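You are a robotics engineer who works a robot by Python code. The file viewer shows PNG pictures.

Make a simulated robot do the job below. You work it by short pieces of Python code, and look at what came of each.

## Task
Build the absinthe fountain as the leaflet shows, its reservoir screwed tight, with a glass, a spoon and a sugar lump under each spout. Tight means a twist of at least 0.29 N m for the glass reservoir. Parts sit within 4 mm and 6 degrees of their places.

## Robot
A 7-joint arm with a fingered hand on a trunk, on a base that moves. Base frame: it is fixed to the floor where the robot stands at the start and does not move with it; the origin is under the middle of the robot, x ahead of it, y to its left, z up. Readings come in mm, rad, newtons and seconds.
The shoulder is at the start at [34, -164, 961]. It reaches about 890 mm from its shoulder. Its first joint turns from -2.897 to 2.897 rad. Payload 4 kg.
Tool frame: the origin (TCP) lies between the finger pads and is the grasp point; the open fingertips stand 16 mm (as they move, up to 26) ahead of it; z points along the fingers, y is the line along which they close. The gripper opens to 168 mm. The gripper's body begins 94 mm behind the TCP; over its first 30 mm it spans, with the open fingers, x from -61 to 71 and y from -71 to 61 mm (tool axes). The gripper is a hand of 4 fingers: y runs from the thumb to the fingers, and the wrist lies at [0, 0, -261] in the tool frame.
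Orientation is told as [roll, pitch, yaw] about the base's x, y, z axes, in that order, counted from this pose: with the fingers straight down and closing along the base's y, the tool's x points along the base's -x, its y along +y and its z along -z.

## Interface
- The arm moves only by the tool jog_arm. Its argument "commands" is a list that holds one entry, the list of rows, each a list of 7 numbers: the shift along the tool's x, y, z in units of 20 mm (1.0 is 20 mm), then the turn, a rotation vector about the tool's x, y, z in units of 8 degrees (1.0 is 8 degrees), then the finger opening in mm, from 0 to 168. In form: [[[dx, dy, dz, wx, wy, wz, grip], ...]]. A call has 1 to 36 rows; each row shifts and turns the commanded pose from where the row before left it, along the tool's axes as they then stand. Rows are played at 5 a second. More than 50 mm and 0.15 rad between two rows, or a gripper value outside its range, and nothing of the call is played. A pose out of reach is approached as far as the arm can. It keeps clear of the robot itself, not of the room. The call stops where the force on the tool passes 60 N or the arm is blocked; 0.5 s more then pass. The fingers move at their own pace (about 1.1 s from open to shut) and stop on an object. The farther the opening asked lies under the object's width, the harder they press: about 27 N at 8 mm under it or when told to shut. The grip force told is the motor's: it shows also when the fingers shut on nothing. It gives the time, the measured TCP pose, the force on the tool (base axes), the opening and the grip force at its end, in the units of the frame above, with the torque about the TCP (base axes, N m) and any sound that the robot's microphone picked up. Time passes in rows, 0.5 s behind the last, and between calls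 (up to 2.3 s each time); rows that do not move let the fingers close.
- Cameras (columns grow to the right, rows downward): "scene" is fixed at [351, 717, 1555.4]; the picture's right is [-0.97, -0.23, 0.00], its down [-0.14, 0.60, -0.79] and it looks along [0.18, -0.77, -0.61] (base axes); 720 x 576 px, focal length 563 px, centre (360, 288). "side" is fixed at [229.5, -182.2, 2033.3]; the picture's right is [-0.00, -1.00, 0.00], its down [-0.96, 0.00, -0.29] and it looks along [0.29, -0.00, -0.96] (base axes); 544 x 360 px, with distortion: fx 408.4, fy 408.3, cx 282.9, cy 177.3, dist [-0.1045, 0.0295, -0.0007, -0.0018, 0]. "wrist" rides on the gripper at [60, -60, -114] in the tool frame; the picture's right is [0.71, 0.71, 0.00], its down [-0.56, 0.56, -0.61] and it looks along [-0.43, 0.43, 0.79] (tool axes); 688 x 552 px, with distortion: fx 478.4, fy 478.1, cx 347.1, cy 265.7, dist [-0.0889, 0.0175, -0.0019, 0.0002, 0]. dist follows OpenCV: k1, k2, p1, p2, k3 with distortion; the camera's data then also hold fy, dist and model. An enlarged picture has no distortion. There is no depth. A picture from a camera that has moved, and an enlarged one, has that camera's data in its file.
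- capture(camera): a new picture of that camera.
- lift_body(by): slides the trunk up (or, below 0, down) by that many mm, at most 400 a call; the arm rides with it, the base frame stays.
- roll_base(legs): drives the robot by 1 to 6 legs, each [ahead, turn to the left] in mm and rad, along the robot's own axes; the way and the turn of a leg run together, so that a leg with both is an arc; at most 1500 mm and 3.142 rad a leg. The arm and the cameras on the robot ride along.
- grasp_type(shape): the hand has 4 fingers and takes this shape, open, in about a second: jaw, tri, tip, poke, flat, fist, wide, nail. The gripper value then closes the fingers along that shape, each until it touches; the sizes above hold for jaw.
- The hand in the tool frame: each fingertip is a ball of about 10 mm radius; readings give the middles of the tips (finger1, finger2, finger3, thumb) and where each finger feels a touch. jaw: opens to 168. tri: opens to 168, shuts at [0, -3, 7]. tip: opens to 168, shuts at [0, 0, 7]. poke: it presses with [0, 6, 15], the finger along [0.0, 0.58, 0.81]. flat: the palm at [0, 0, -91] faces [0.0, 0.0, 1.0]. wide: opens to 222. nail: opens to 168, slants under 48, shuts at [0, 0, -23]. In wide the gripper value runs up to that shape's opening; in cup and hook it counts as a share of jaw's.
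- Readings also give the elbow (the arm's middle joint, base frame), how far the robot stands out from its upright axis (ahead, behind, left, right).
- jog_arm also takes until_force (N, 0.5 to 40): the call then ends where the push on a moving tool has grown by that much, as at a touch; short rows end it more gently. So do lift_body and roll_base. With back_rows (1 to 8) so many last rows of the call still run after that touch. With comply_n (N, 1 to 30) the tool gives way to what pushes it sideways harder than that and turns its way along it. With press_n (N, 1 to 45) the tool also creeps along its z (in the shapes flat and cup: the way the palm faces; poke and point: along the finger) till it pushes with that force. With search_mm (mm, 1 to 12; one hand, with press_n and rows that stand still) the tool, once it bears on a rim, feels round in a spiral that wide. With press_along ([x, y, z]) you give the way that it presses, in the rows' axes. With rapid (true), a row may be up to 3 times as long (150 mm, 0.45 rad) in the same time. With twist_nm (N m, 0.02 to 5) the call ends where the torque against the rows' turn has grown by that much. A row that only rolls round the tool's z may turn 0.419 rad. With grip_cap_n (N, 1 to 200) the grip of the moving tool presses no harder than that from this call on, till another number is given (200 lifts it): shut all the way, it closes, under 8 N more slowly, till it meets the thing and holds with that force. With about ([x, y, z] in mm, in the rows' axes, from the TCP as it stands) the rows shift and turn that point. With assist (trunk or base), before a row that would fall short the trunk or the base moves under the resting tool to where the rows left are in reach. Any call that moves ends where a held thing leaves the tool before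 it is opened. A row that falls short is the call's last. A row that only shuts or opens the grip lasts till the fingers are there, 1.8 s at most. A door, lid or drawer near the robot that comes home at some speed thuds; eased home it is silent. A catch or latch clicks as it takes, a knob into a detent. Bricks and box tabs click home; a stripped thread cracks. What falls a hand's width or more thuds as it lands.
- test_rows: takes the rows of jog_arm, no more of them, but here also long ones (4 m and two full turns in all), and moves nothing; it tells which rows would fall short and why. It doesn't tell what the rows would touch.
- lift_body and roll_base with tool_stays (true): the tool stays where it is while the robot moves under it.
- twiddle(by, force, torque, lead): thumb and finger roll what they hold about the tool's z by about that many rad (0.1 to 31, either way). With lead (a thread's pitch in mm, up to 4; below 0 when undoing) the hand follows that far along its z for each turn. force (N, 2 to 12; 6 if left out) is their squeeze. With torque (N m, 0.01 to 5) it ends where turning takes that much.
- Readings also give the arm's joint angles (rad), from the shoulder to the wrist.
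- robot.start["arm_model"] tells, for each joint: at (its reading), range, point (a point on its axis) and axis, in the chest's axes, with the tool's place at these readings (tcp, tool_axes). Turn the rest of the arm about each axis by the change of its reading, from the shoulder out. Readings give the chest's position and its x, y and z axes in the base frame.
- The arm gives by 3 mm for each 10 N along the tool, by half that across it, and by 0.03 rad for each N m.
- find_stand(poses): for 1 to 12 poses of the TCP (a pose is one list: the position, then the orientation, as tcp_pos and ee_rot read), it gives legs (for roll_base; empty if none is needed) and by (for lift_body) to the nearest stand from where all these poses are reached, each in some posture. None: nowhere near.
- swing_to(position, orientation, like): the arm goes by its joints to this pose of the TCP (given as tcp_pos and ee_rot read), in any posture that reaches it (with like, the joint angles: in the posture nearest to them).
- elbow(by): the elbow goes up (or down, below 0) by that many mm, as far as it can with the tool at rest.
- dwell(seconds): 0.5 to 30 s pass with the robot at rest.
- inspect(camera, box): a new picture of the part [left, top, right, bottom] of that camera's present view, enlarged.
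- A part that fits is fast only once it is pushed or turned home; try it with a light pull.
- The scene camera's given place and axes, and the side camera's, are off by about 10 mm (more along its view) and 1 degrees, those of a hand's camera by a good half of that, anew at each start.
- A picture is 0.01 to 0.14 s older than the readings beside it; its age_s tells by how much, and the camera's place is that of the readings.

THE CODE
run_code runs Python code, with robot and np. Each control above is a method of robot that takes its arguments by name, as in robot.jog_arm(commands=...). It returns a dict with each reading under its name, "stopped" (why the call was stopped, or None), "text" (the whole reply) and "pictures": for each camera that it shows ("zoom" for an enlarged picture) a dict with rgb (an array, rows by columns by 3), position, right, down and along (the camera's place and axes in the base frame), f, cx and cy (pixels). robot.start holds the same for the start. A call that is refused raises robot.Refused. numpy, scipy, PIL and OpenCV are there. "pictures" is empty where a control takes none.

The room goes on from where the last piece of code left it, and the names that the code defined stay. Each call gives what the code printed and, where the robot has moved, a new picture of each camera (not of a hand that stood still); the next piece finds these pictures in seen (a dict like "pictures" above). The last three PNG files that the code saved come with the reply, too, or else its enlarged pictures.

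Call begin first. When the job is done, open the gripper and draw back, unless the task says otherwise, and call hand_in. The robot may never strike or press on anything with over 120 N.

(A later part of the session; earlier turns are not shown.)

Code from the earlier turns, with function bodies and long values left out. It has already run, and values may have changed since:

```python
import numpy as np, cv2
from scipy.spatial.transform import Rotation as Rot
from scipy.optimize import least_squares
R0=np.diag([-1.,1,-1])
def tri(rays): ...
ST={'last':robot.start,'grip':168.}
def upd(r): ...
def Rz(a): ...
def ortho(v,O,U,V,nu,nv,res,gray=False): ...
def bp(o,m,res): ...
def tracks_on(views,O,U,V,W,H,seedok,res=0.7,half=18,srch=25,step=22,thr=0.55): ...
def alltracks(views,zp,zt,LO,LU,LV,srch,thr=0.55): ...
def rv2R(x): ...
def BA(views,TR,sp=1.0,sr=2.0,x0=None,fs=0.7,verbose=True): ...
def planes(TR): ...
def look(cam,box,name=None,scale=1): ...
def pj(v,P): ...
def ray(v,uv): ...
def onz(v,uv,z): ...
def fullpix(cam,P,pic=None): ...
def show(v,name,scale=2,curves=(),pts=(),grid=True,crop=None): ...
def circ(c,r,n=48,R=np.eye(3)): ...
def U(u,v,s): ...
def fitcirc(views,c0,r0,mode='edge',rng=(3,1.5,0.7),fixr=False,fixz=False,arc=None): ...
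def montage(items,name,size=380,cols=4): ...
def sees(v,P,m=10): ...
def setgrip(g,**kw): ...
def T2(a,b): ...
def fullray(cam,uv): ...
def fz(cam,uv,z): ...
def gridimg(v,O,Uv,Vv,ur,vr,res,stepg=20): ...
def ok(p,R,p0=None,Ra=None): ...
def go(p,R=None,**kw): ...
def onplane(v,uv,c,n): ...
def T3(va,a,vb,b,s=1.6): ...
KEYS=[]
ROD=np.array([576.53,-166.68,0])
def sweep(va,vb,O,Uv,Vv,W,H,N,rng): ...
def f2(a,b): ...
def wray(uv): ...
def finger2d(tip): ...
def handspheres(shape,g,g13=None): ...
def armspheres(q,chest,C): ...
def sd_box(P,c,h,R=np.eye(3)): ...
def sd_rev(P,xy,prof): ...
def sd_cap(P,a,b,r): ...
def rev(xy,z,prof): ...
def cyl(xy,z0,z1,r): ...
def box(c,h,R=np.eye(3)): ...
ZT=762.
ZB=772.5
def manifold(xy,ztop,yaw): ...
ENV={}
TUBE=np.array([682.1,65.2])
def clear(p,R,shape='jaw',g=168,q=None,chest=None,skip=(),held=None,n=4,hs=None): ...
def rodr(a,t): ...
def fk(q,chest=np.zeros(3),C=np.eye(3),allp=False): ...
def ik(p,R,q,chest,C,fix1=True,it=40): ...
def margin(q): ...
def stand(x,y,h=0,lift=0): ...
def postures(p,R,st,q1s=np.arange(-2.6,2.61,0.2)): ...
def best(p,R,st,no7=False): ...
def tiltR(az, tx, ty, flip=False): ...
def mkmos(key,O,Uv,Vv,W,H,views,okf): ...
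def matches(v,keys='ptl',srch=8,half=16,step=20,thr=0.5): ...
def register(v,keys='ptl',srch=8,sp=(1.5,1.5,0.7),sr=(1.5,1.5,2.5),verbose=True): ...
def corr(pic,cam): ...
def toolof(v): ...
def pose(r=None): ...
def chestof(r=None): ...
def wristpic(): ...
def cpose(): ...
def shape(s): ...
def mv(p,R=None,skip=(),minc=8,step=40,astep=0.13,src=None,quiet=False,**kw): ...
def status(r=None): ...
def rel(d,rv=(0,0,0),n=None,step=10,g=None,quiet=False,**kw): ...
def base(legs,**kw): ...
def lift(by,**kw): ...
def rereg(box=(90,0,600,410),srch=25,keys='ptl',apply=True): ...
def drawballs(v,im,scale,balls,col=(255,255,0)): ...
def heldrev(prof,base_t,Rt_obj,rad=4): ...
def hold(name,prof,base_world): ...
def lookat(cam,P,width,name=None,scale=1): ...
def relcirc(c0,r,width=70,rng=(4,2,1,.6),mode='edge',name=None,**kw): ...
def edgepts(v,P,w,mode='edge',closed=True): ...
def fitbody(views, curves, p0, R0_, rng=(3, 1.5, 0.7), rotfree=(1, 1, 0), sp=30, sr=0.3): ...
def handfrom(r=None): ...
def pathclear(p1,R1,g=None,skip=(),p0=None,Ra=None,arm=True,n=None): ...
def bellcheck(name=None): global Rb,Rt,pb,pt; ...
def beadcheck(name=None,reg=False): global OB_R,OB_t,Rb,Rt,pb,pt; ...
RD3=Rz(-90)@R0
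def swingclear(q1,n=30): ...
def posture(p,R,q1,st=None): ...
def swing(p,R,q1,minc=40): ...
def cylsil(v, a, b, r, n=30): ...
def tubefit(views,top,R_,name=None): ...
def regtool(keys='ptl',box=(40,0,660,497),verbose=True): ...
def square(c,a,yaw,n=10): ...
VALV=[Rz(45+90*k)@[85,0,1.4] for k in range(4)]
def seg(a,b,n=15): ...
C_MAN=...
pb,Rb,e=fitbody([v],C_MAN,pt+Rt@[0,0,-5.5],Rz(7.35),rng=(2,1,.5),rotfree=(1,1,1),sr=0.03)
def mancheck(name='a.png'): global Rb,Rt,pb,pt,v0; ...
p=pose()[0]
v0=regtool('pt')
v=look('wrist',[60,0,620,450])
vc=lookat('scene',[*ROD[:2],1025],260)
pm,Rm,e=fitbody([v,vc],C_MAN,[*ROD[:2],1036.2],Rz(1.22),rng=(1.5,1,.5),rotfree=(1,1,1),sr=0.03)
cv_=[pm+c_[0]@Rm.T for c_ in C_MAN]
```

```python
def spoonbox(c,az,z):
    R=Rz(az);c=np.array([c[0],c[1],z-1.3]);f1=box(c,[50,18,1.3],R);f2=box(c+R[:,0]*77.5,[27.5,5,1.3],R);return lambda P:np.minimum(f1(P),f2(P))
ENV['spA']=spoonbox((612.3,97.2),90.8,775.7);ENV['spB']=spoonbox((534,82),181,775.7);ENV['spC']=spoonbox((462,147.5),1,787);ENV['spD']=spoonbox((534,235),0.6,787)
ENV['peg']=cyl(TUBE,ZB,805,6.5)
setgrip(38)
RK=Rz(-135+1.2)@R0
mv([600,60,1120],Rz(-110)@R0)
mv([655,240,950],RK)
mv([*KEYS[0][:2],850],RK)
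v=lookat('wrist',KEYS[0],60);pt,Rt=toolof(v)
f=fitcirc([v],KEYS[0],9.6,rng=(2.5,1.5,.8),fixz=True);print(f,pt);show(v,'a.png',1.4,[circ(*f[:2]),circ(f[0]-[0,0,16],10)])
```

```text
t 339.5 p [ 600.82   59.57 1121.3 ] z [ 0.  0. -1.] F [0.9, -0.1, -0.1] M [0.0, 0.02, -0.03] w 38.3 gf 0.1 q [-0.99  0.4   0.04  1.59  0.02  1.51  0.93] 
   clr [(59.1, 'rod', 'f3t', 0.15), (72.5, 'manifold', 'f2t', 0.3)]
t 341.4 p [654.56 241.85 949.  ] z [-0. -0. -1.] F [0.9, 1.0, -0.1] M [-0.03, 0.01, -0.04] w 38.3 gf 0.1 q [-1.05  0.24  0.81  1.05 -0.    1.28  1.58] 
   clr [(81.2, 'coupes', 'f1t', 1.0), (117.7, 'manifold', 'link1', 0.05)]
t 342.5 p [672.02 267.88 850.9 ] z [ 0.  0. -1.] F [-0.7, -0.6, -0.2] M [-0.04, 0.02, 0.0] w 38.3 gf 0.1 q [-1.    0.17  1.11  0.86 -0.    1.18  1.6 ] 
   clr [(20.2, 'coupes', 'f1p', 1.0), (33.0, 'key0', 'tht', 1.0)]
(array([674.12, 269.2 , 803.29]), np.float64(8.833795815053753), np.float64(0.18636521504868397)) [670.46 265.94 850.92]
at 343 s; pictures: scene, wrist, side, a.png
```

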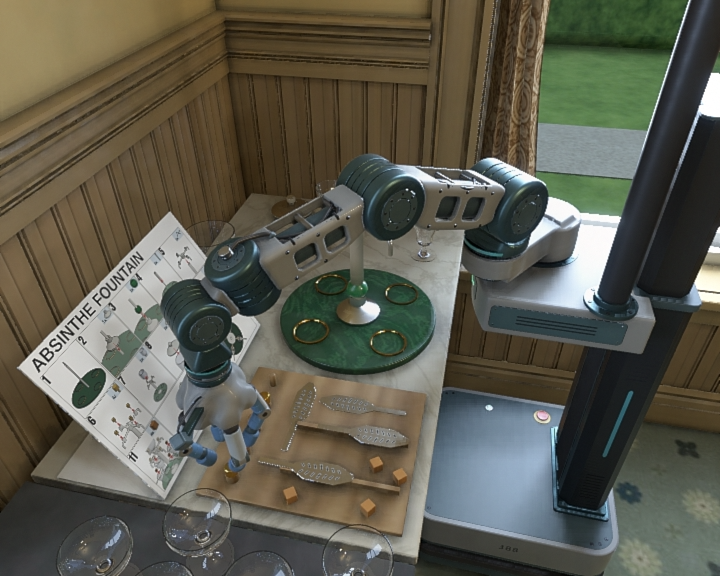

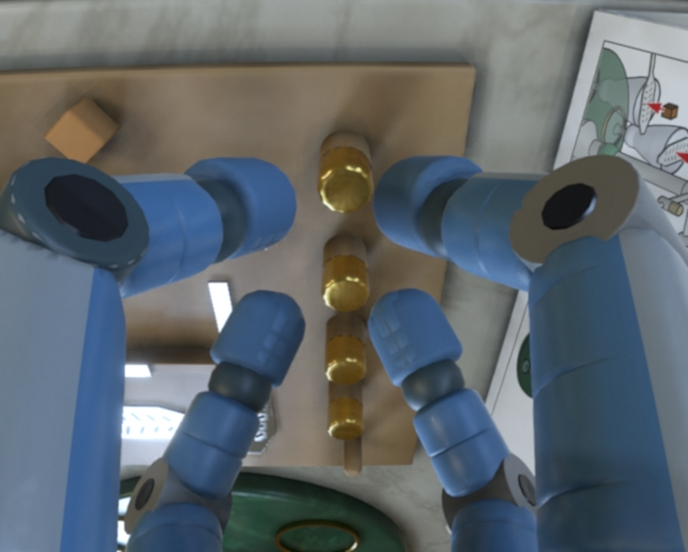

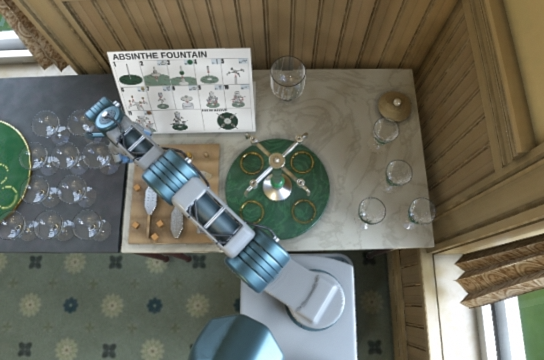

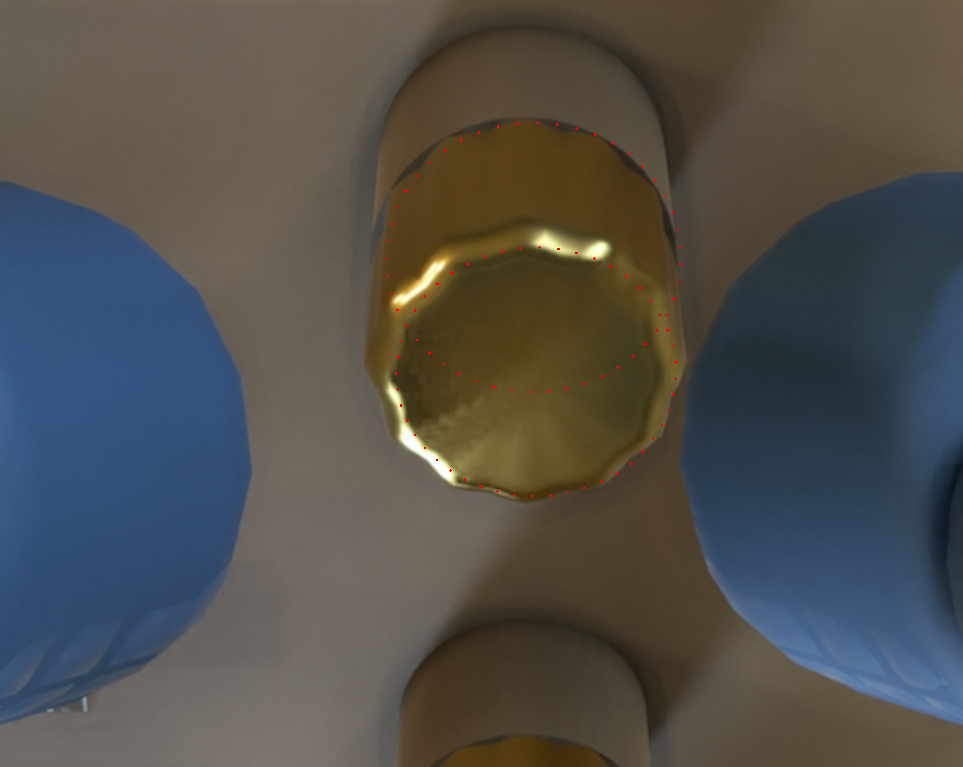

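```python
RK=Rz(-45+1.2)@R0
mv([*KEYS[0][:2],850],RK)
def keycurves(v,top,held=False):
    w=v['p']-top;a0=np.arctan2(w[1],w[0])
    arc=lambda a,b,r,z,n=40:np.c_[r*np.cos(np.linspace(a,b,n)+a0),r*np.sin(np.linspace(a,b,n)+a0),np.full(n,z)]
    C=[(arc(1.75,2*np.pi-1.75,9.5,-0.9,60),'edge',False)]
    if not held: C+=[(arc(-1.3,1.3,9.8,-16),'edge',False)]+[(seg(arc(s*1.45,s*1.45,9.8,-2,1)[0],arc(s*1.45,s*1.45,9.8,-14,1)[0]),'edge',False) for s in(1,-1)]
    return C
def keyfit(top,name=None,rng=(3,2,1,.6),sp=2):
    v=lookat('wrist',top-[0,0,6],55);pt,Rt=toolof(v);C=keycurves(v,top)
    pb,Rb,e=fitbody([v],C,top,np.eye(3),rng=rng,rotfree=(0,0,0),sp=sp)
    if name: show(v,name,1.2,[pb+c[0] for c in C])
    return pb,pt,Rt,e
pb,pt,Rt,e=keyfit(KEYS[0]+[1.5,-0.5,0],'a.png');print(pb,pt,e)
```

```text
Traceback (most recent call last):
  File "code79", line 3, in <module>
    mv([*KEYS[0][:2],850],RK)
    ~~^^^^^^^^^^^^^^^^^^^^^^^
  File "code32", line 22, in mv
    if c[0][0]<minc: raise RuntimeError('clearance %s'%c)
                     ^^^^^^^^^^^^^^^^^^^^^^^^^^^^^^^^^^^^
RuntimeError: clearance [(3.3, 'coupes', 'f1p', 0.5), (31.5, 'key1', 'f3t', 0.5), (33.0, 'key0', 'tht', 0.95), (47.5, 'spD', 'tht', 0.95)]
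at 343 s; pictures: none, as the robot has not moved
```

```python
mv([660,215,880],pose()[1]);mv([660,215,880],RK)
a=look('side',[20,100,150,250]);b=look('scene',[40,470,420,576]);show(a,'b.png',1.6);show(b,'c.png',1.5)
mv([*KEYS[0][:2],850],RK)
def keycurves(v,top,held=False):
    w=v['p']-top;a0=np.arctan2(w[1],w[0])
    arc=lambda a,b,r,z,n=40:np.c_[r*np.cos(np.linspace(a,b,n)+a0),r*np.sin(np.linspace(a,b,n)+a0),np.full(n,z)]
    C=[(arc(1.75,2*np.pi-1.75,9.5,-0.9,60),'edge',False)]
    if not held: C+=[(arc(-1.3,1.3,9.8,-16),'edge',False)]+[(seg(arc(s*1.45,s*1.45,9.8,-2,1)[0],arc(s*1.45,s*1.45,9.8,-14,1)[0]),'edge',False) for s in(1,-1)]
    return C
def keyfit(top,name=None,rng=(3,2,1,.6),sp=2):
    v=lookat('wrist',top-[0,0,6],55);pt,Rt=toolof(v);C=keycurves(v,top)
    pb,Rb,e=fitbody([v],C,top,np.eye(3),rng=rng,rotfree=(0,0,0),sp=sp)
    if name: show(v,name,1.2,[pb+c[0] for c in C])
    return pb,pt,Rt,e
pb,pt,Rt,e=keyfit(KEYS[0]+[1.5,-0.5,0],'a.png');print(pb,pt,e)
```

```text
t 343.5 p [659.49 216.36 878.8 ] z [-0.  0. -1.] F [-0.4, 0.4, 0.2] M [0.0, -0.03, 0.01] w 38.3 gf 0.1 q [-1.1   0.35  0.85  1.24 -0.    1.05  1.52] 
   clr [(31.0, 'coupes', 'f1p', 0.17), (36.5, 'key0', 'f1t', 0.17)]
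t 346.6 p [660.3  213.66 880.7 ] z [ 0.01  0.   -1.  ] F [0.2, 0.4, 0.6] M [0.0, -0.01, -0.03] w 38.3 gf 0.2 q [-0.9   0.08  0.81  1.3   0.01  1.03  0.01] 
   clr [(58.6, 'coupes', 'f1p', 0.5), (59.0, 'key1', 'f1t', 0.05)]
t 347.6 p [671.71 270.58 849.8 ] z [-0. -0. -1.] F [0.7, 0.3, 1.2] M [-0.01, 0.01, -0.04] w 38.3 gf 0.0 q [-0.9   0.04  1.12  0.84  0.    1.19  0.07] 
   clr [(19.8, 'coupes', 'f2p', 1.0), (33.0, 'key0', 'tht', 1.0)]
[672.83 270.27 805.07] [671.76 269.   849.6 ] 0.11197688788799251
at 348 s; pictures: scene, wrist, side, b.png, c.png, a.png
```

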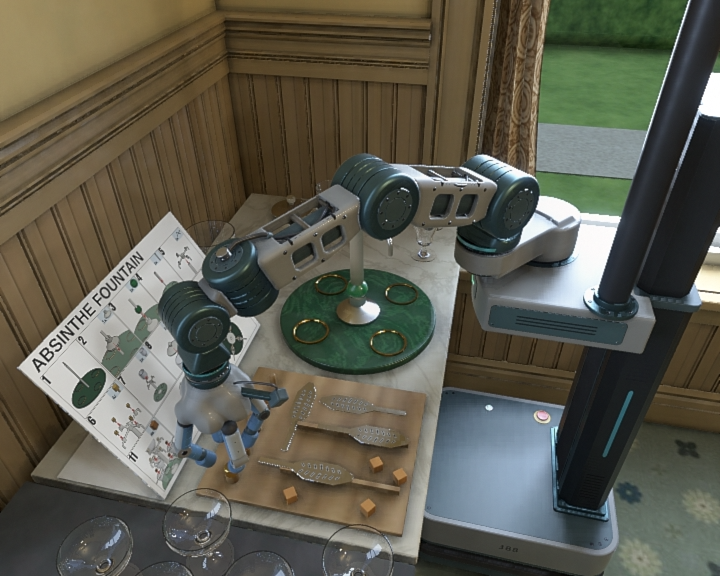

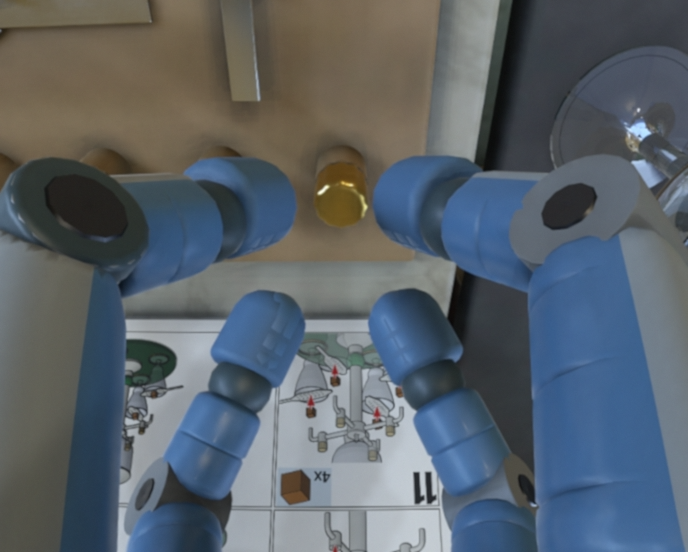

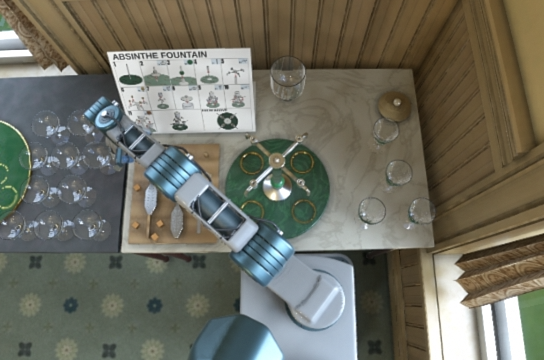

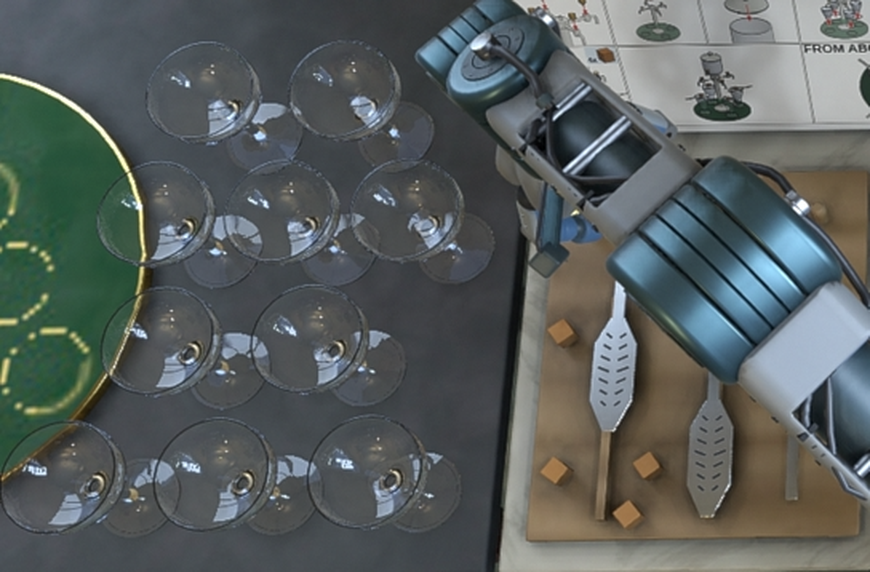

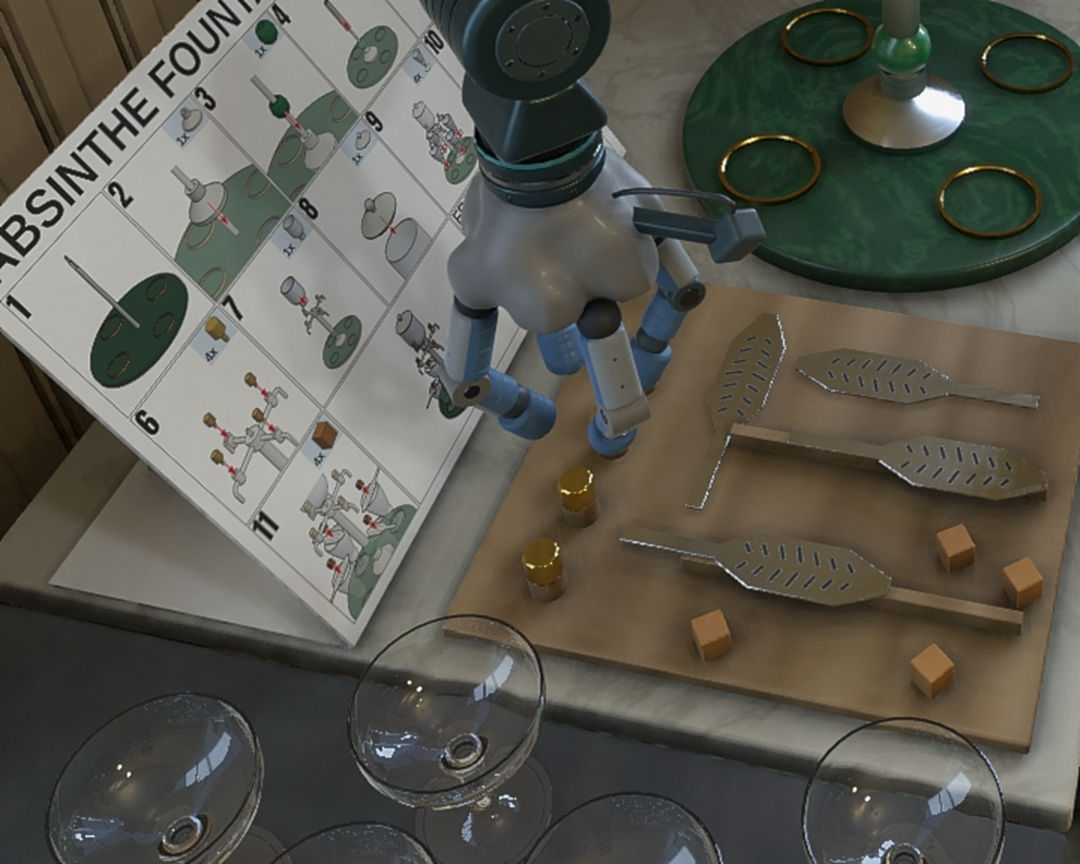

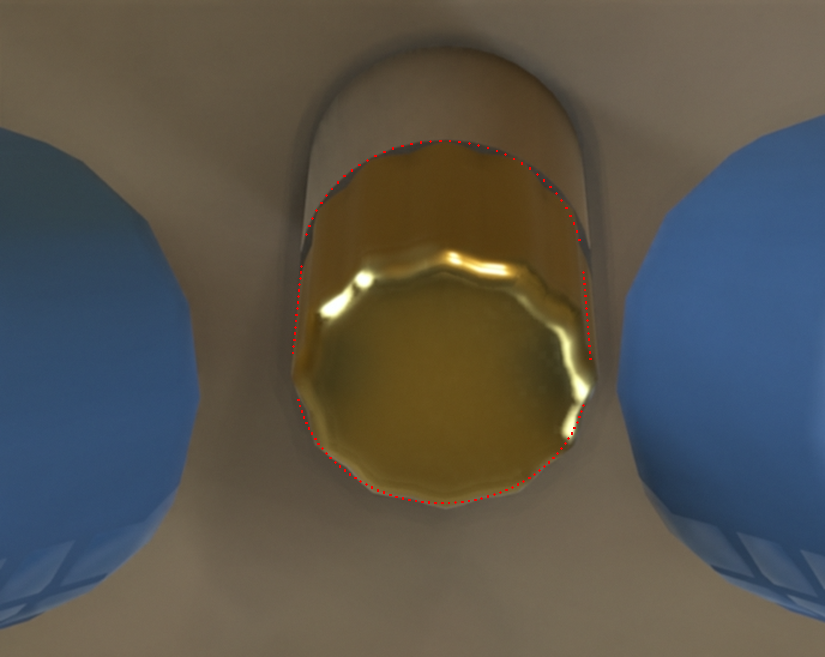

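```python
X1,e1=tri([ray(a,U(408,211,1.6)),ray(b,U(447,705,1.5))]);print(X1,e1)
COUP=[onz(a,U(u,v_,1.6),X1[2]) for u,v_ in [(408,211),(368,471),(310,339),(344,90),(283,211),(213,473),(204,91),(162,340),(155,213),(62,476)]];print(np.array(COUP))
ENV.pop('coupes')
for i,c_ in enumerate(COUP): ENV['coupe%d'%i]=rev(c_,ZT-10,[(0,0),(36,0),(36,6),(8,14),(8,60),(48,90),(50,X1[2]-ZT+12),(0,X1[2]-ZT+12)])
def keypick(i,pb=None,pt=None):
    if pb is None: pb,pt,Rt,e=keyfit(KEYS[i]+[.7,0,.7]);print('key',pb,pt,e)
    assert np.linalg.norm(pb-KEYS[i])<6
    rel([pb[0]-pt[0],pb[1]-pt[1],-15],step=15,quiet=True)
    r=rel([0,0,802.5-(pt[2]-15)],step=6,until_force=3,quiet=True)
    pb,pt,Rt,e=keyfit(np.array([pb[0],pb[1],804]),'a.png',rng=(2.5,1.5,1,.6));print('key',pb,pt,e)
    d=pb-pt;d[2]=0
    if 0.5<np.linalg.norm(d)<4: rel(d,n=1,quiet=True)
    setgrip(0,grip_cap_n=10);status()
    r=rel([0,0,24],step=3,until_force=8);ENV['key%d'%i]=cyl(KEYS[i],ZB,788,10.5)
keypick(0,pb,pt)
v=look('wrist',[260,190,410,310]);show(v,'b.png',1.3);vc=lookat('scene',pose()[0]-[0,0,15],90,'c.png',1.2)
```

```text
[654.68 392.05 862.12] [np.float64(0.4382190881781959), np.float64(0.43821908817829514)]
[[654.21 391.94 862.12]
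 [436.65 393.97 862.12]
 [544.08 456.13 862.12]
 [763.23 461.03 862.12]
 [653.81 495.38 862.12]
 [434.69 515.5  862.12]
 [761.79 579.58 862.12]
 [542.83 575.27 862.12]
 [651.64 600.9  862.12]
 [431.96 633.52 862.12]]
key [671.25 270.85 806.  ] [671.39 272.26 803.65] 0.13422525921467698
t 352.5 p [673.51 271.38 803.  ] z [-0. -0. -1.] F [-0.01, -0.02, 0.34] M [0.03, 0.03, 0.01] w 17.0 gf 9.9 q [-0.9   0.03  1.22  0.81  0.    1.11  0.07] 
    touch : [[8.2, -0.7, 5.9], [0.3, 9.9, 6.1], [-11.0, -0.2, 5.5], [-0.2, -9.4, 5.5]]
t 354.5 p [673.81 270.98 827.7 ] z [-0. -0. -1.] F [0.5, -0.2, -0.7] M [0.01, 0.0, 0.0] w 16.6 gf 10.0 q [-0.89  0.02  1.17  0.83  0.    1.15  0.07] 
    touch : [[7.7, -0.4, 6.0], [-0.4, 10.3, 5.6], [-11.4, 0.1, 6.5], [0.6, -8.2, 6.4]]
at 354 s; pictures: scene, wrist, side, a.png, b.png, c.png
```

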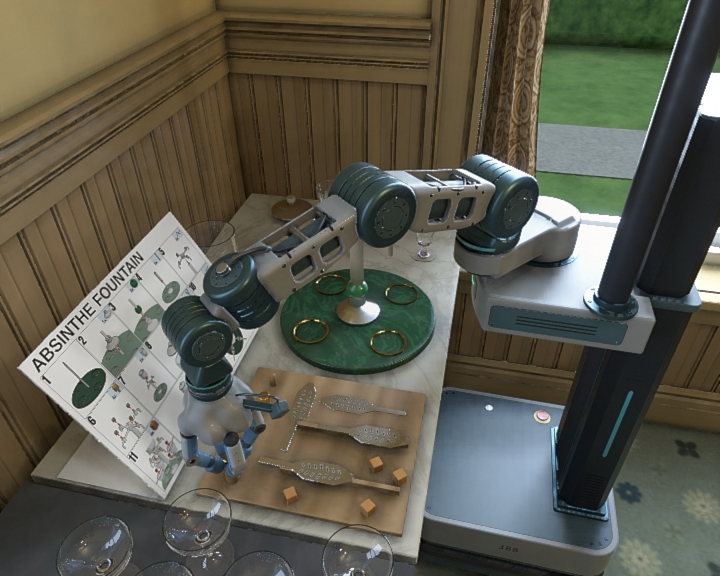

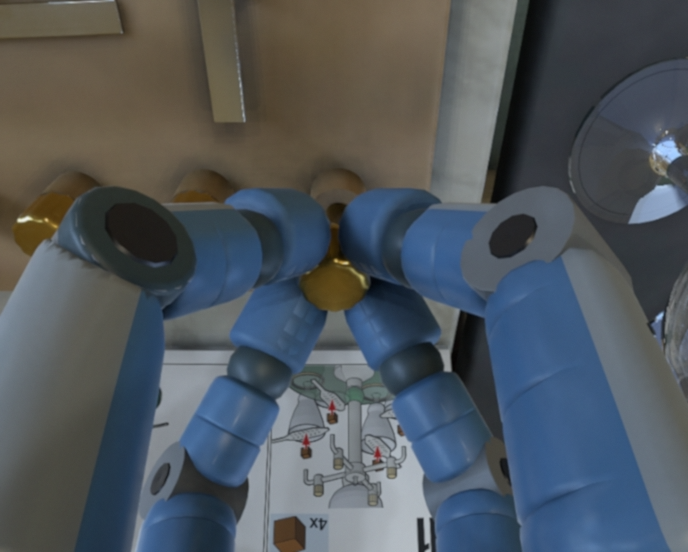

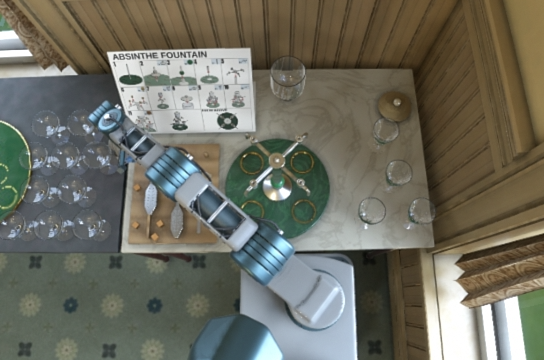

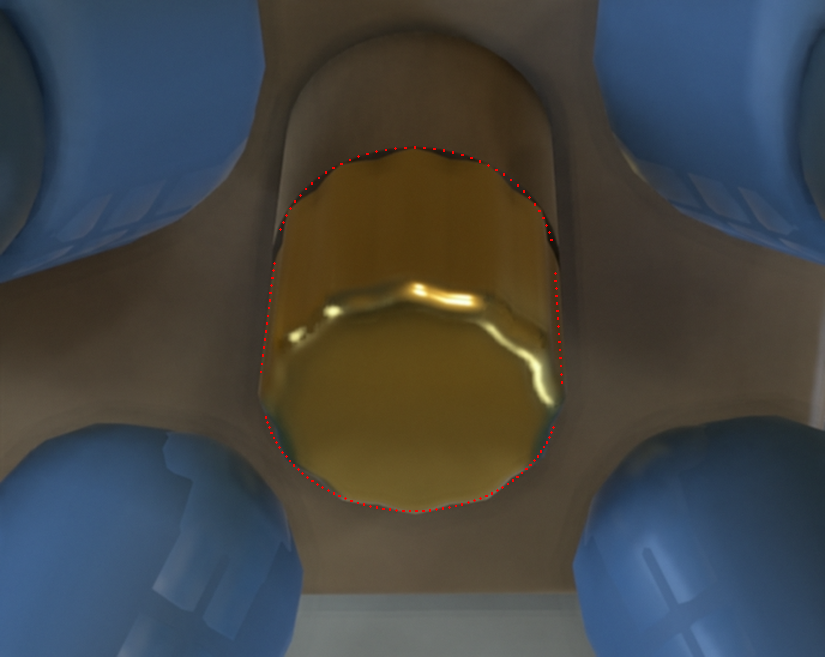

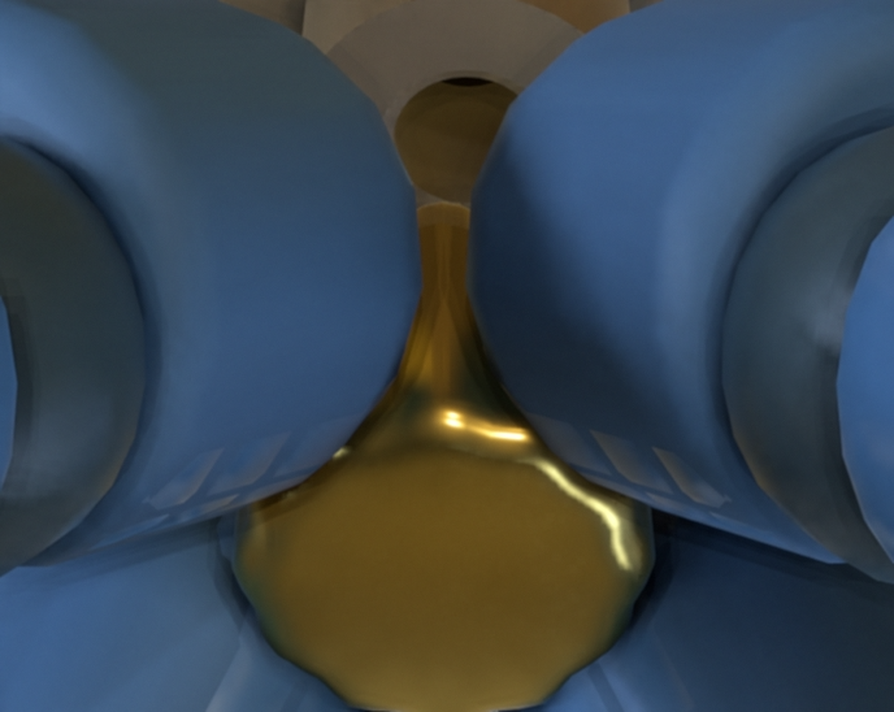

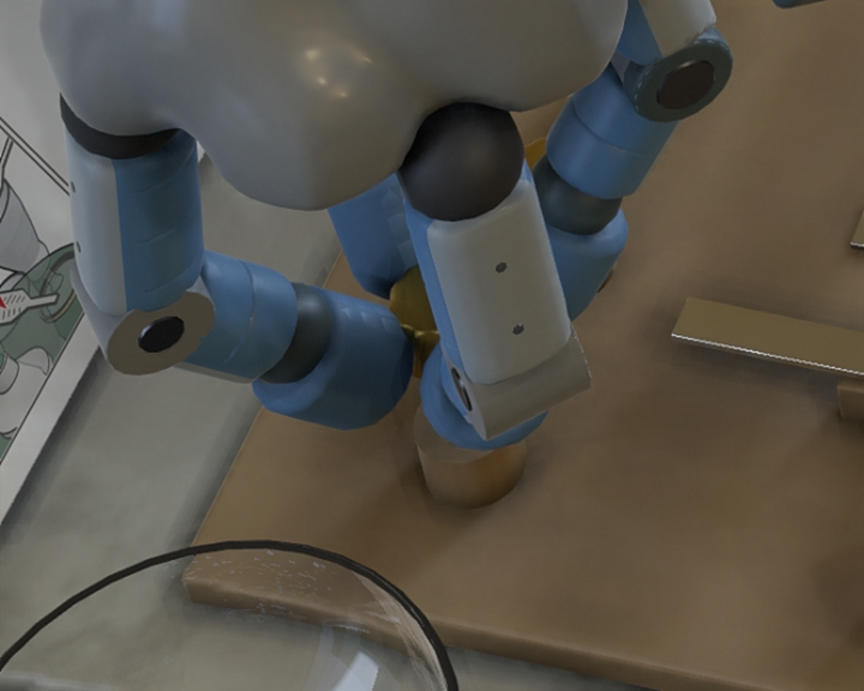

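```python
VAL=[pm+Rm@c_ for c_ in VALV];print(np.array(VAL))
def heldkey():
    v=look('wrist',[275,225,395,335]);pt,Rt=toolof(v);top=pt+Rt@[-1,0.5,-2]
    C=keycurves(v,top,True)[0][0];x=np.zeros(2)
    for w in(2,1,.6):
        o,uu,nn,k=edgepts(v,top+Rt[:,:2]@x+C,w,'edge',False)
        r_=least_squares(lambda x:(((pj(v,top+Rt[:,:2]@x+C)-uu)*nn).sum(1)/k)[o],x,loss='cauchy',f_scale=.25);x=r_.x
    show(v,'a.png',1,[top+Rt[:,:2]@x+C])
    t=ST['last'].get('touch');print('held key',x+[-1,.5],np.median(abs(r_.fun)),'touch',[(t[0][0]+t[2][0])/2,(t[1][1]+t[3][1])/2] if t and all(t) else t)
    return np.r_[x+[-1,.5],-2]
def valvefit(k,name='b.png'):
    v=lookat('wrist',VAL[k],50);pt,Rt=toolof(v)
    C=[(circ([0,0,0],9.3,60),'edge',True),(circ([0,0,0],4.8,40),'edge',True)]
    pb,Rb,e=fitbody([v],C[:1],VAL[k],np.eye(3),rng=(3,2,1,.5),rotfree=(0,0,0),sp=1.5)
    show(v,name,1.1,[pb+c[0] for c in C]);return pb,pt,Rt,e
ST['held']=np.array([[-1,.5,6,9.8],[-1,.5,18,3.5],[-1,.5,24,3.5]])
mv([655,230,950],RK,minc=5)
mv([620,-20,1100],RK)
mv([*VAL[3][:2],1100],RK)
OK_=heldkey();pb,pt,Rt,e=valvefit(3);print(pb,pt,e)
vc=lookat('scene',pt-[0,0,30],90,'c.png',1.2)
```

```text
[[ 636.35 -105.97 1037.28]
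 [ 516.17 -108.42 1037.4 ]
 [ 518.63 -228.61 1037.45]
 [ 638.81 -226.15 1037.32]]
t 355.7 p [654.67 230.15 949.  ] z [-0. -0. -1.] F [-0.8, 0.8, -0.4] M [0.0, 0.03, -0.03] w 16.6 gf 10.2 q [-0.92  0.09  0.75  1.16  0.    1.24  0.03] 
    touch : [[8.0, 0.5, 5.3], [-0.1, 10.6, 5.7], [-11.0, 0.1, 5.8], [-0.1, -8.5, 5.7]]
   clr [(23.3, 'key0', 'held', 0.09), (29.5, 'key1', 'f3t', 0.09)]
t 357.8 p [ 617.43  -19.4  1099.7 ] z [ 0.  0. -1.] F [-0.2, -0.6, 0.3] M [-0.04, 0.02, -0.01] w 16.6 gf 10.0 q [-0.72  0.25 -0.11  1.83 -0.01  1.42 -0.33] 
    touch : [[8.1, -0.3, 5.9], [0.2, 9.9, 6.6], [-10.9, 0.3, 5.9], [0.0, -9.7, 6.0]]
   clr [(74.7, 'manifold', 'f3t', 1.0), (124.8, 'key1', 'held', 0.04)]
t 359.6 p [ 639.13 -226.67 1099.8 ] z [ 0.  0. -1.] F [-0.3, 0.0, -0.9] M [-0.01, 0.02, -0.02] w 16.8 gf 10.1 q [-0.3   0.37 -0.28  1.99 -0.01  1.43 -0.85] 
    touch : [[9.0, 0.3, 6.0], [0.4, 10.0, 6.6], [-10.8, -0.6, 6.0], [-0.9, -7.9, 5.2]]
   clr [(34.6, 'manifold', 'held', 0.39), (47.4, 'rod', 'tht', 0.61)]
held key [-1.02  0.37] 0.12424277012201565 touch [-0.9000000000000004, 1.0499999999999998]
[ 639.3  -226.03 1033.86] [ 637.75 -227.   1098.64] 0.10230716952864437
at 360 s; pictures: scene, wrist, side, a.png, b.png, c.png
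```

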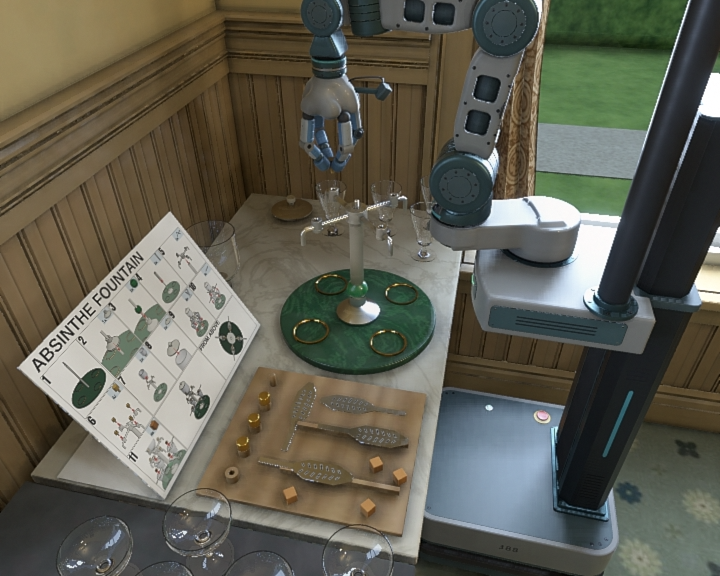

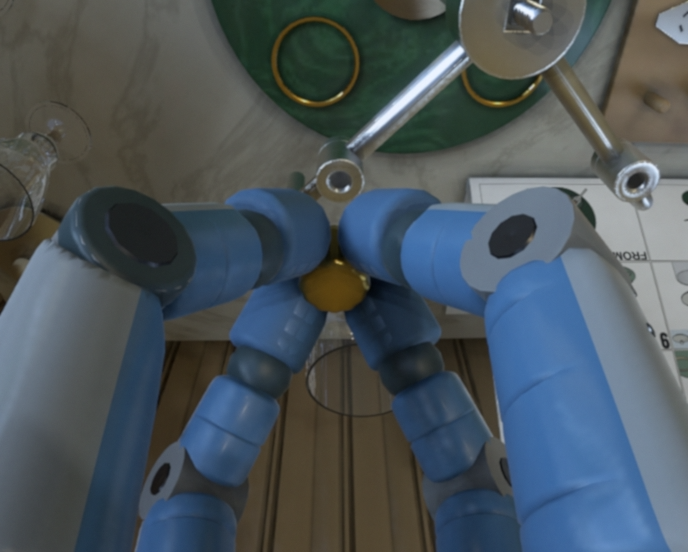

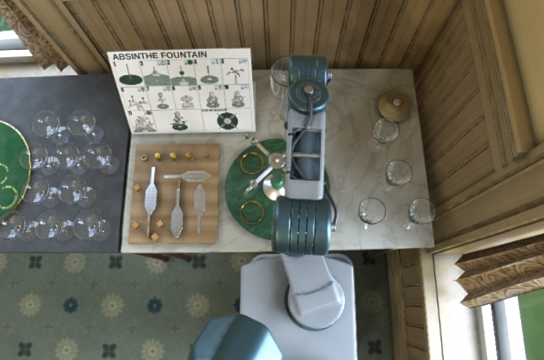

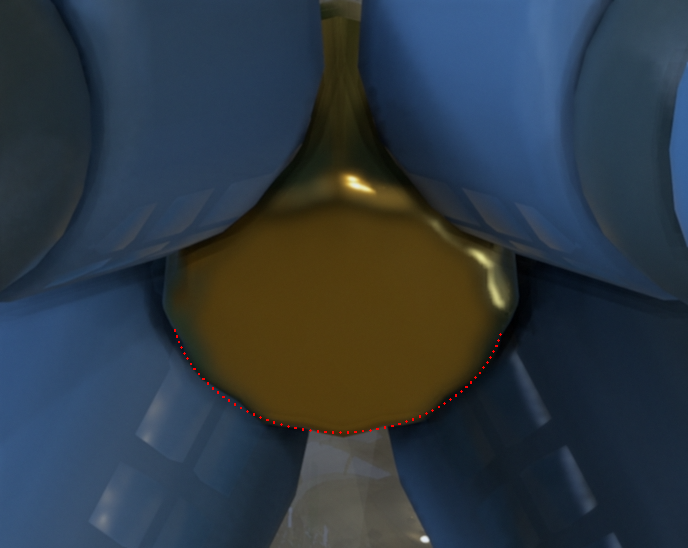

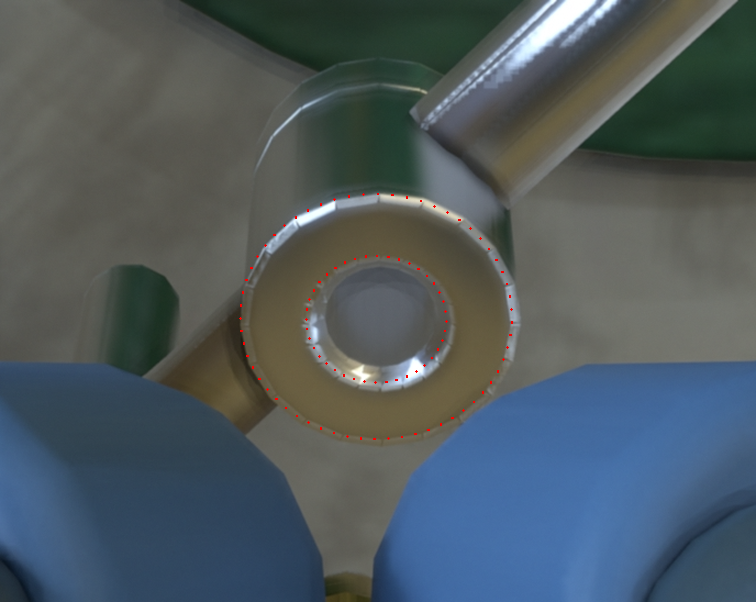

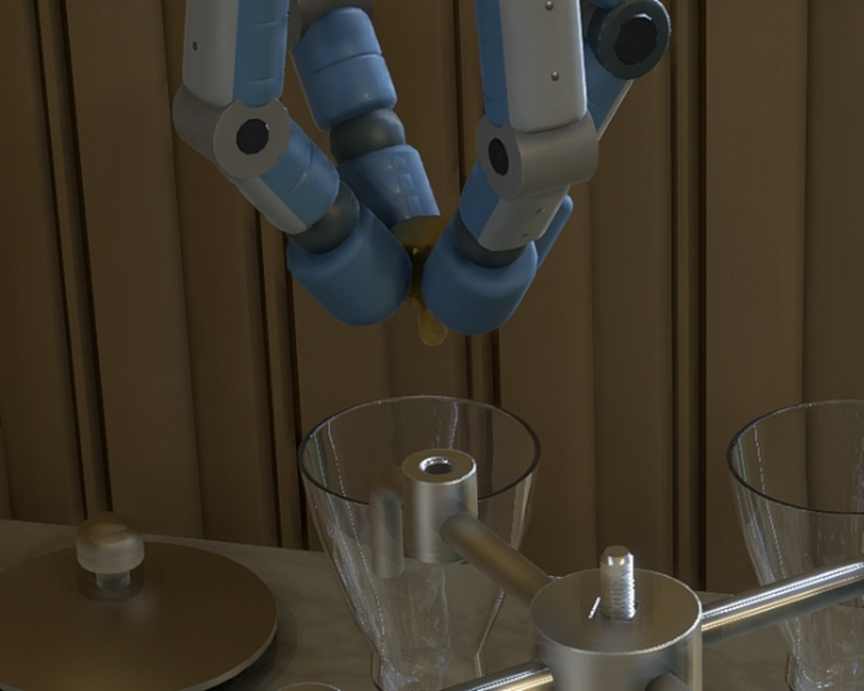

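```python
def valvefit(k,name='b.png'):
    v=lookat('wrist',VAL[k],50);pt,Rt=toolof(v)
    dz=pose()[0][2]-pt[2]
    z=VAL[k][2]-dz/2
    f1=fitcirc([v],[*VAL[k][:2],z-.5],9.4,rng=(3,2,1,.5),fixz=True);f2=fitcirc([v],[*f1[0][:2],z],5.0,rng=(.8,.5),fixz=True)
    show(v,name,1.1,[circ(*f1[:2]),circ(*f2[:2])]);print('valve',f1,f2,pt)
    return (f1[0]+f2[0])/2,pt,Rt
pb,pt,Rt=valvefit(3)
d=pb-(pt+Rt@[OK_[0],OK_[1],25])+[0,0,3.5];print(d)
rel(d,step=8)
vc=lookat('scene',VAL[3]+[0,0,5],90);show(vc,'c.png',3,crop=[240,170,480,400])
```

```text
valve (array([ 638.09, -226.04, 1036.24]), np.float64(9.16548506799148), np.float64(0.09978230839346225)) (array([ 638.14, -225.75, 1036.74]), np.float64(5.030940892384898), np.float64(0.021286883116887118)) [ 637.75 -227.   1098.64]
[ -0.61   1.52 -33.65]
t 361.1 p [ 638.93 -227.37 1067.7 ] z [ 0.  0. -1.] F [0.4, -0.4, 0.0] M [0.02, -0.03, -0.06] w 16.7 gf 9.9 q [-0.31  0.36 -0.27  2.1   0.    1.31 -0.85] 
    touch : [[7.8, 0.1, 5.3], [-0.4, 9.6, 6.1], [-10.9, -0.8, 6.1], [-0.3, -9.2, 5.6]]
at 361 s; pictures: scene, wrist, side, b.png, c.png
```

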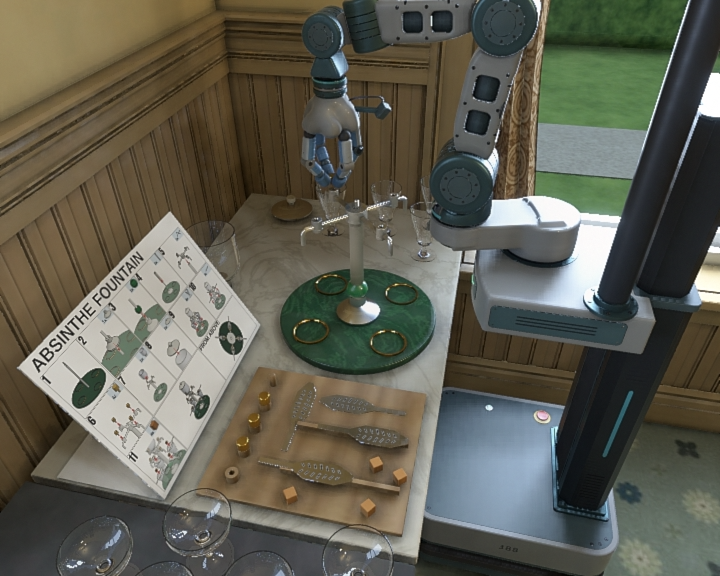

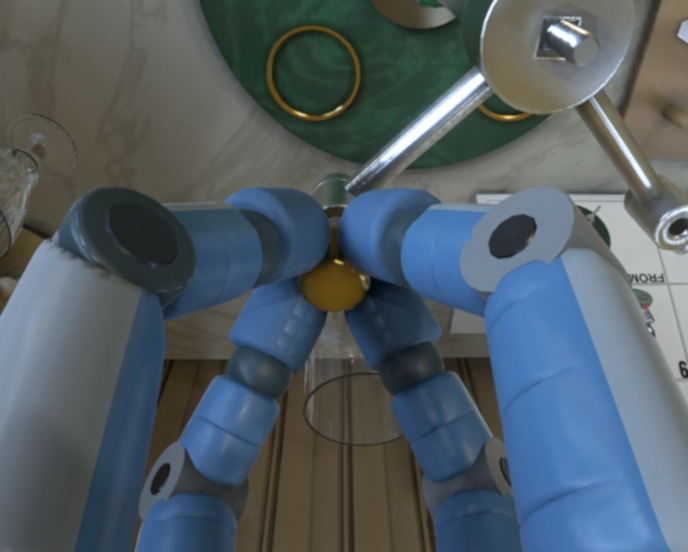

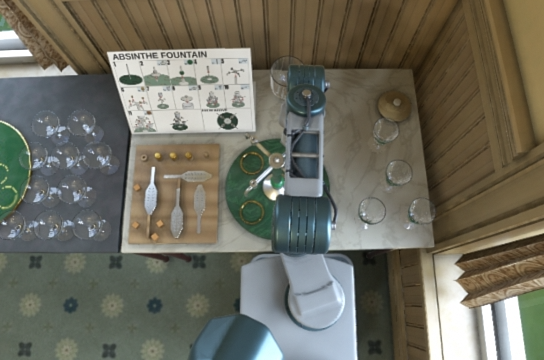

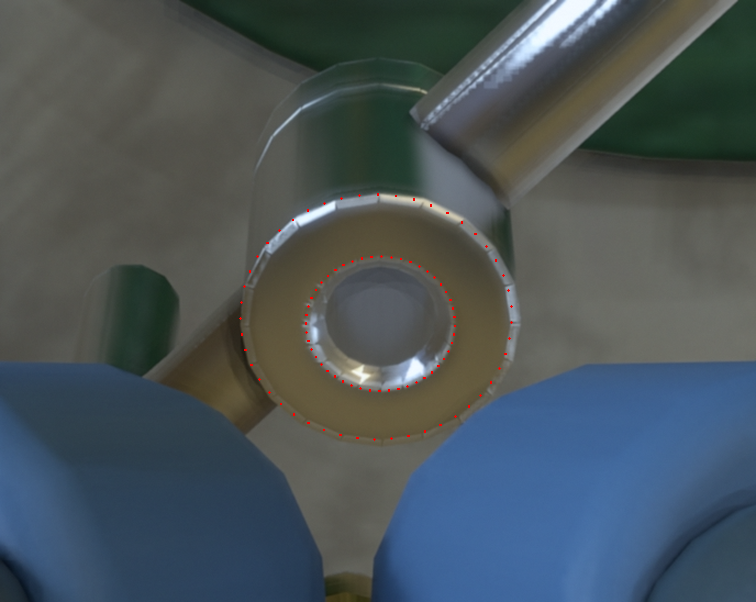

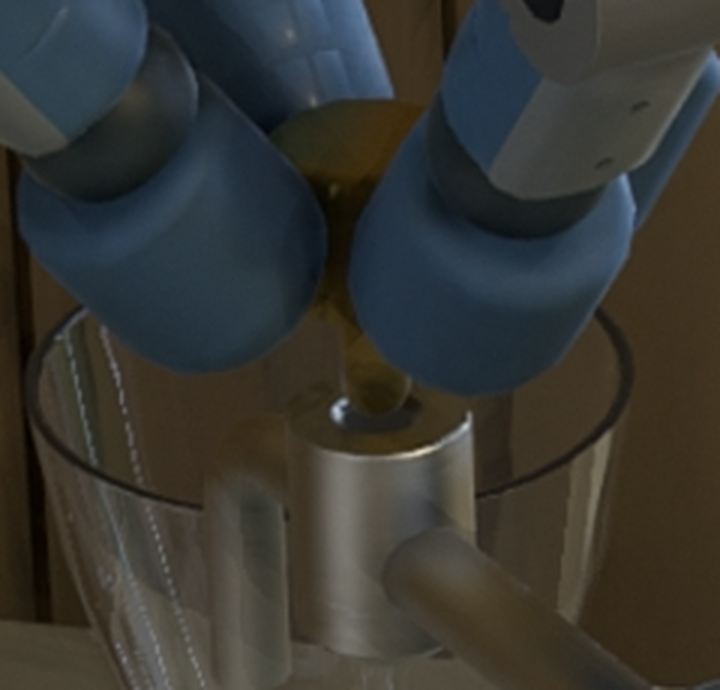

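```python
r=rel([0,0,-19],step=1.2,until_force=5);print(cpose()[0])
vc=lookat('scene',VAL[3]+[0,0,5],90);show(vc,'c.png',3,crop=[240,170,480,400])
```

```text
t 364.9 p [ 638.43 -226.17 1048.1 ] z [ 0.  0. -1.] F [-1.2, 1.2, 0.5] M [0.03, 0.04, -0.03] w 16.5 gf 9.8 q [-0.31  0.36 -0.26  2.15 -0.    1.25 -0.85] 
    touch : [[7.5, 0.6, 7.2], [-0.1, 9.9, 5.8], [-10.9, 0.0, 6.2], [-0.2, -8.3, 6.0]]
[ 637.88 -226.32 1048.56]
at 365 s; pictures: scene, wrist, side, c.png
```

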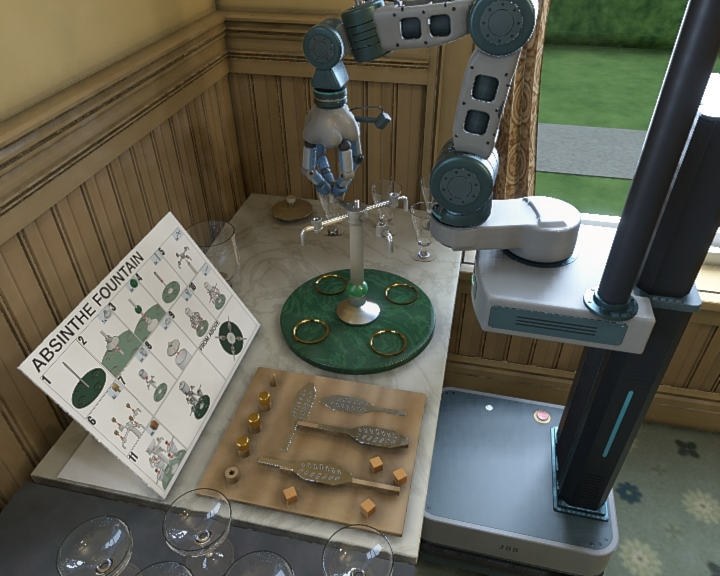

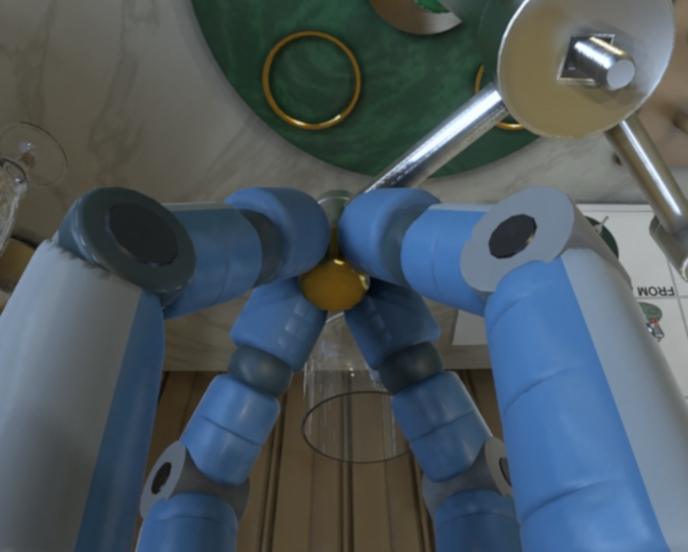

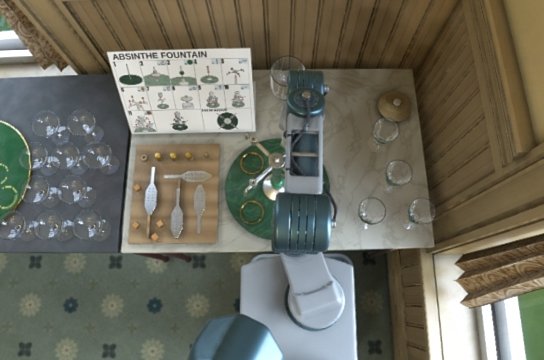

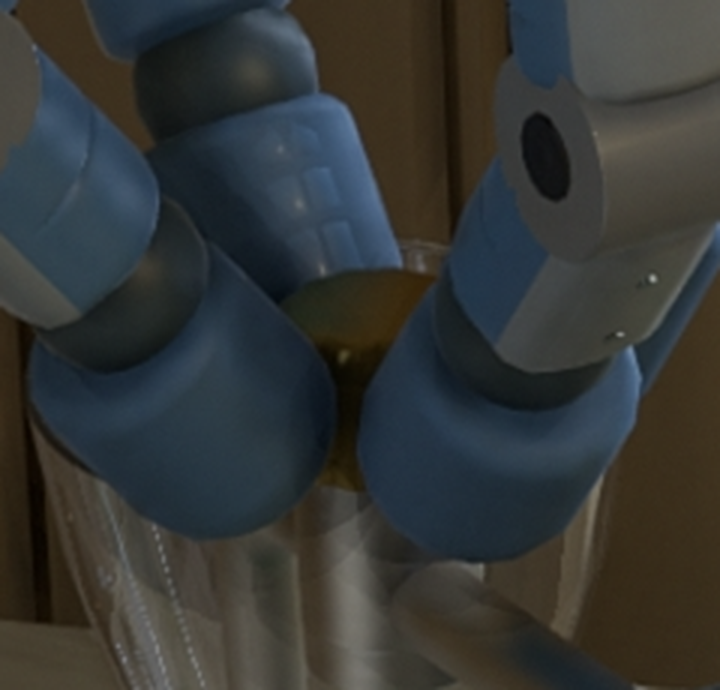

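```python
r=rel([0,0,-4],step=0.7,until_force=4);upd(robot.dwell(seconds=0.5));status()
rel([0,0,2],n=1,quiet=True)
setgrip(38);ST['held']=None
rel([0,0,45],step=10)
vc=lookat('scene',VAL[3]+[0,0,5],90);show(vc,'c.png',3,crop=[240,170,480,400],curves=[circ(VAL[3],9.3)])
vc=lookat('scene',[*ROD[:2],1025],260)
pm2,Rm2,e=fitbody([vc],C_MAN,pm,Rm,rng=(2.5,1.5,1,.5),rotfree=(1,1,1),sr=0.03,sp=0.5);print(pm2,np.degrees(Rot.from_matrix(Rm2).as_rotvec()),e)
show(vc,'a.png',1.4,[pm2+c_[0]@Rm2.T for c_ in C_MAN])
```

```text
t 366.6 p [ 638.13 -225.27 1044.6 ] z [ 0.  0. -1.] F [0.9, -0.9, 2.3] M [0.05, 0.08, 0.03] w 16.6 gf 10.0 q [-0.31  0.36 -0.26  2.16 -0.    1.23 -0.85] 
    touch : [[8.2, -0.6, 6.6], [0.1, 10.0, 6.4], [-10.4, 0.0, 5.9], [-0.3, -9.1, 6.6]]
    heard : snap
t 367.1 p [ 638.13 -225.27 1044.6 ] z [ 0.  0. -1.] F [0.6, 0.63, 2.83] M [0.09, 0.04, -0.05] w 16.7 gf 10.7 q [-0.31  0.36 -0.26  2.16 -0.01  1.23 -0.85] 
    touch : [[7.7, -0.2, 6.9], [0.0, 9.9, 5.6], [-12.1, 0.0, 6.2], [-0.2, -9.0, 5.5]]
t 370.4 p [ 639.03 -226.27 1091.  ] z [ 0.  0. -1.] F [-0.1, 0.2, 0.2] M [0.0, 0.01, 0.02] w 40.0 gf 0.1 q [-0.3   0.35 -0.28  2.02  0.    1.4  -0.85] 
[ 577.55 -168.58 1034.77] [-0.03  0.2   0.78] 0.11948213514670747
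at 370 s; pictures: scene, wrist, side, c.png, a.png
```

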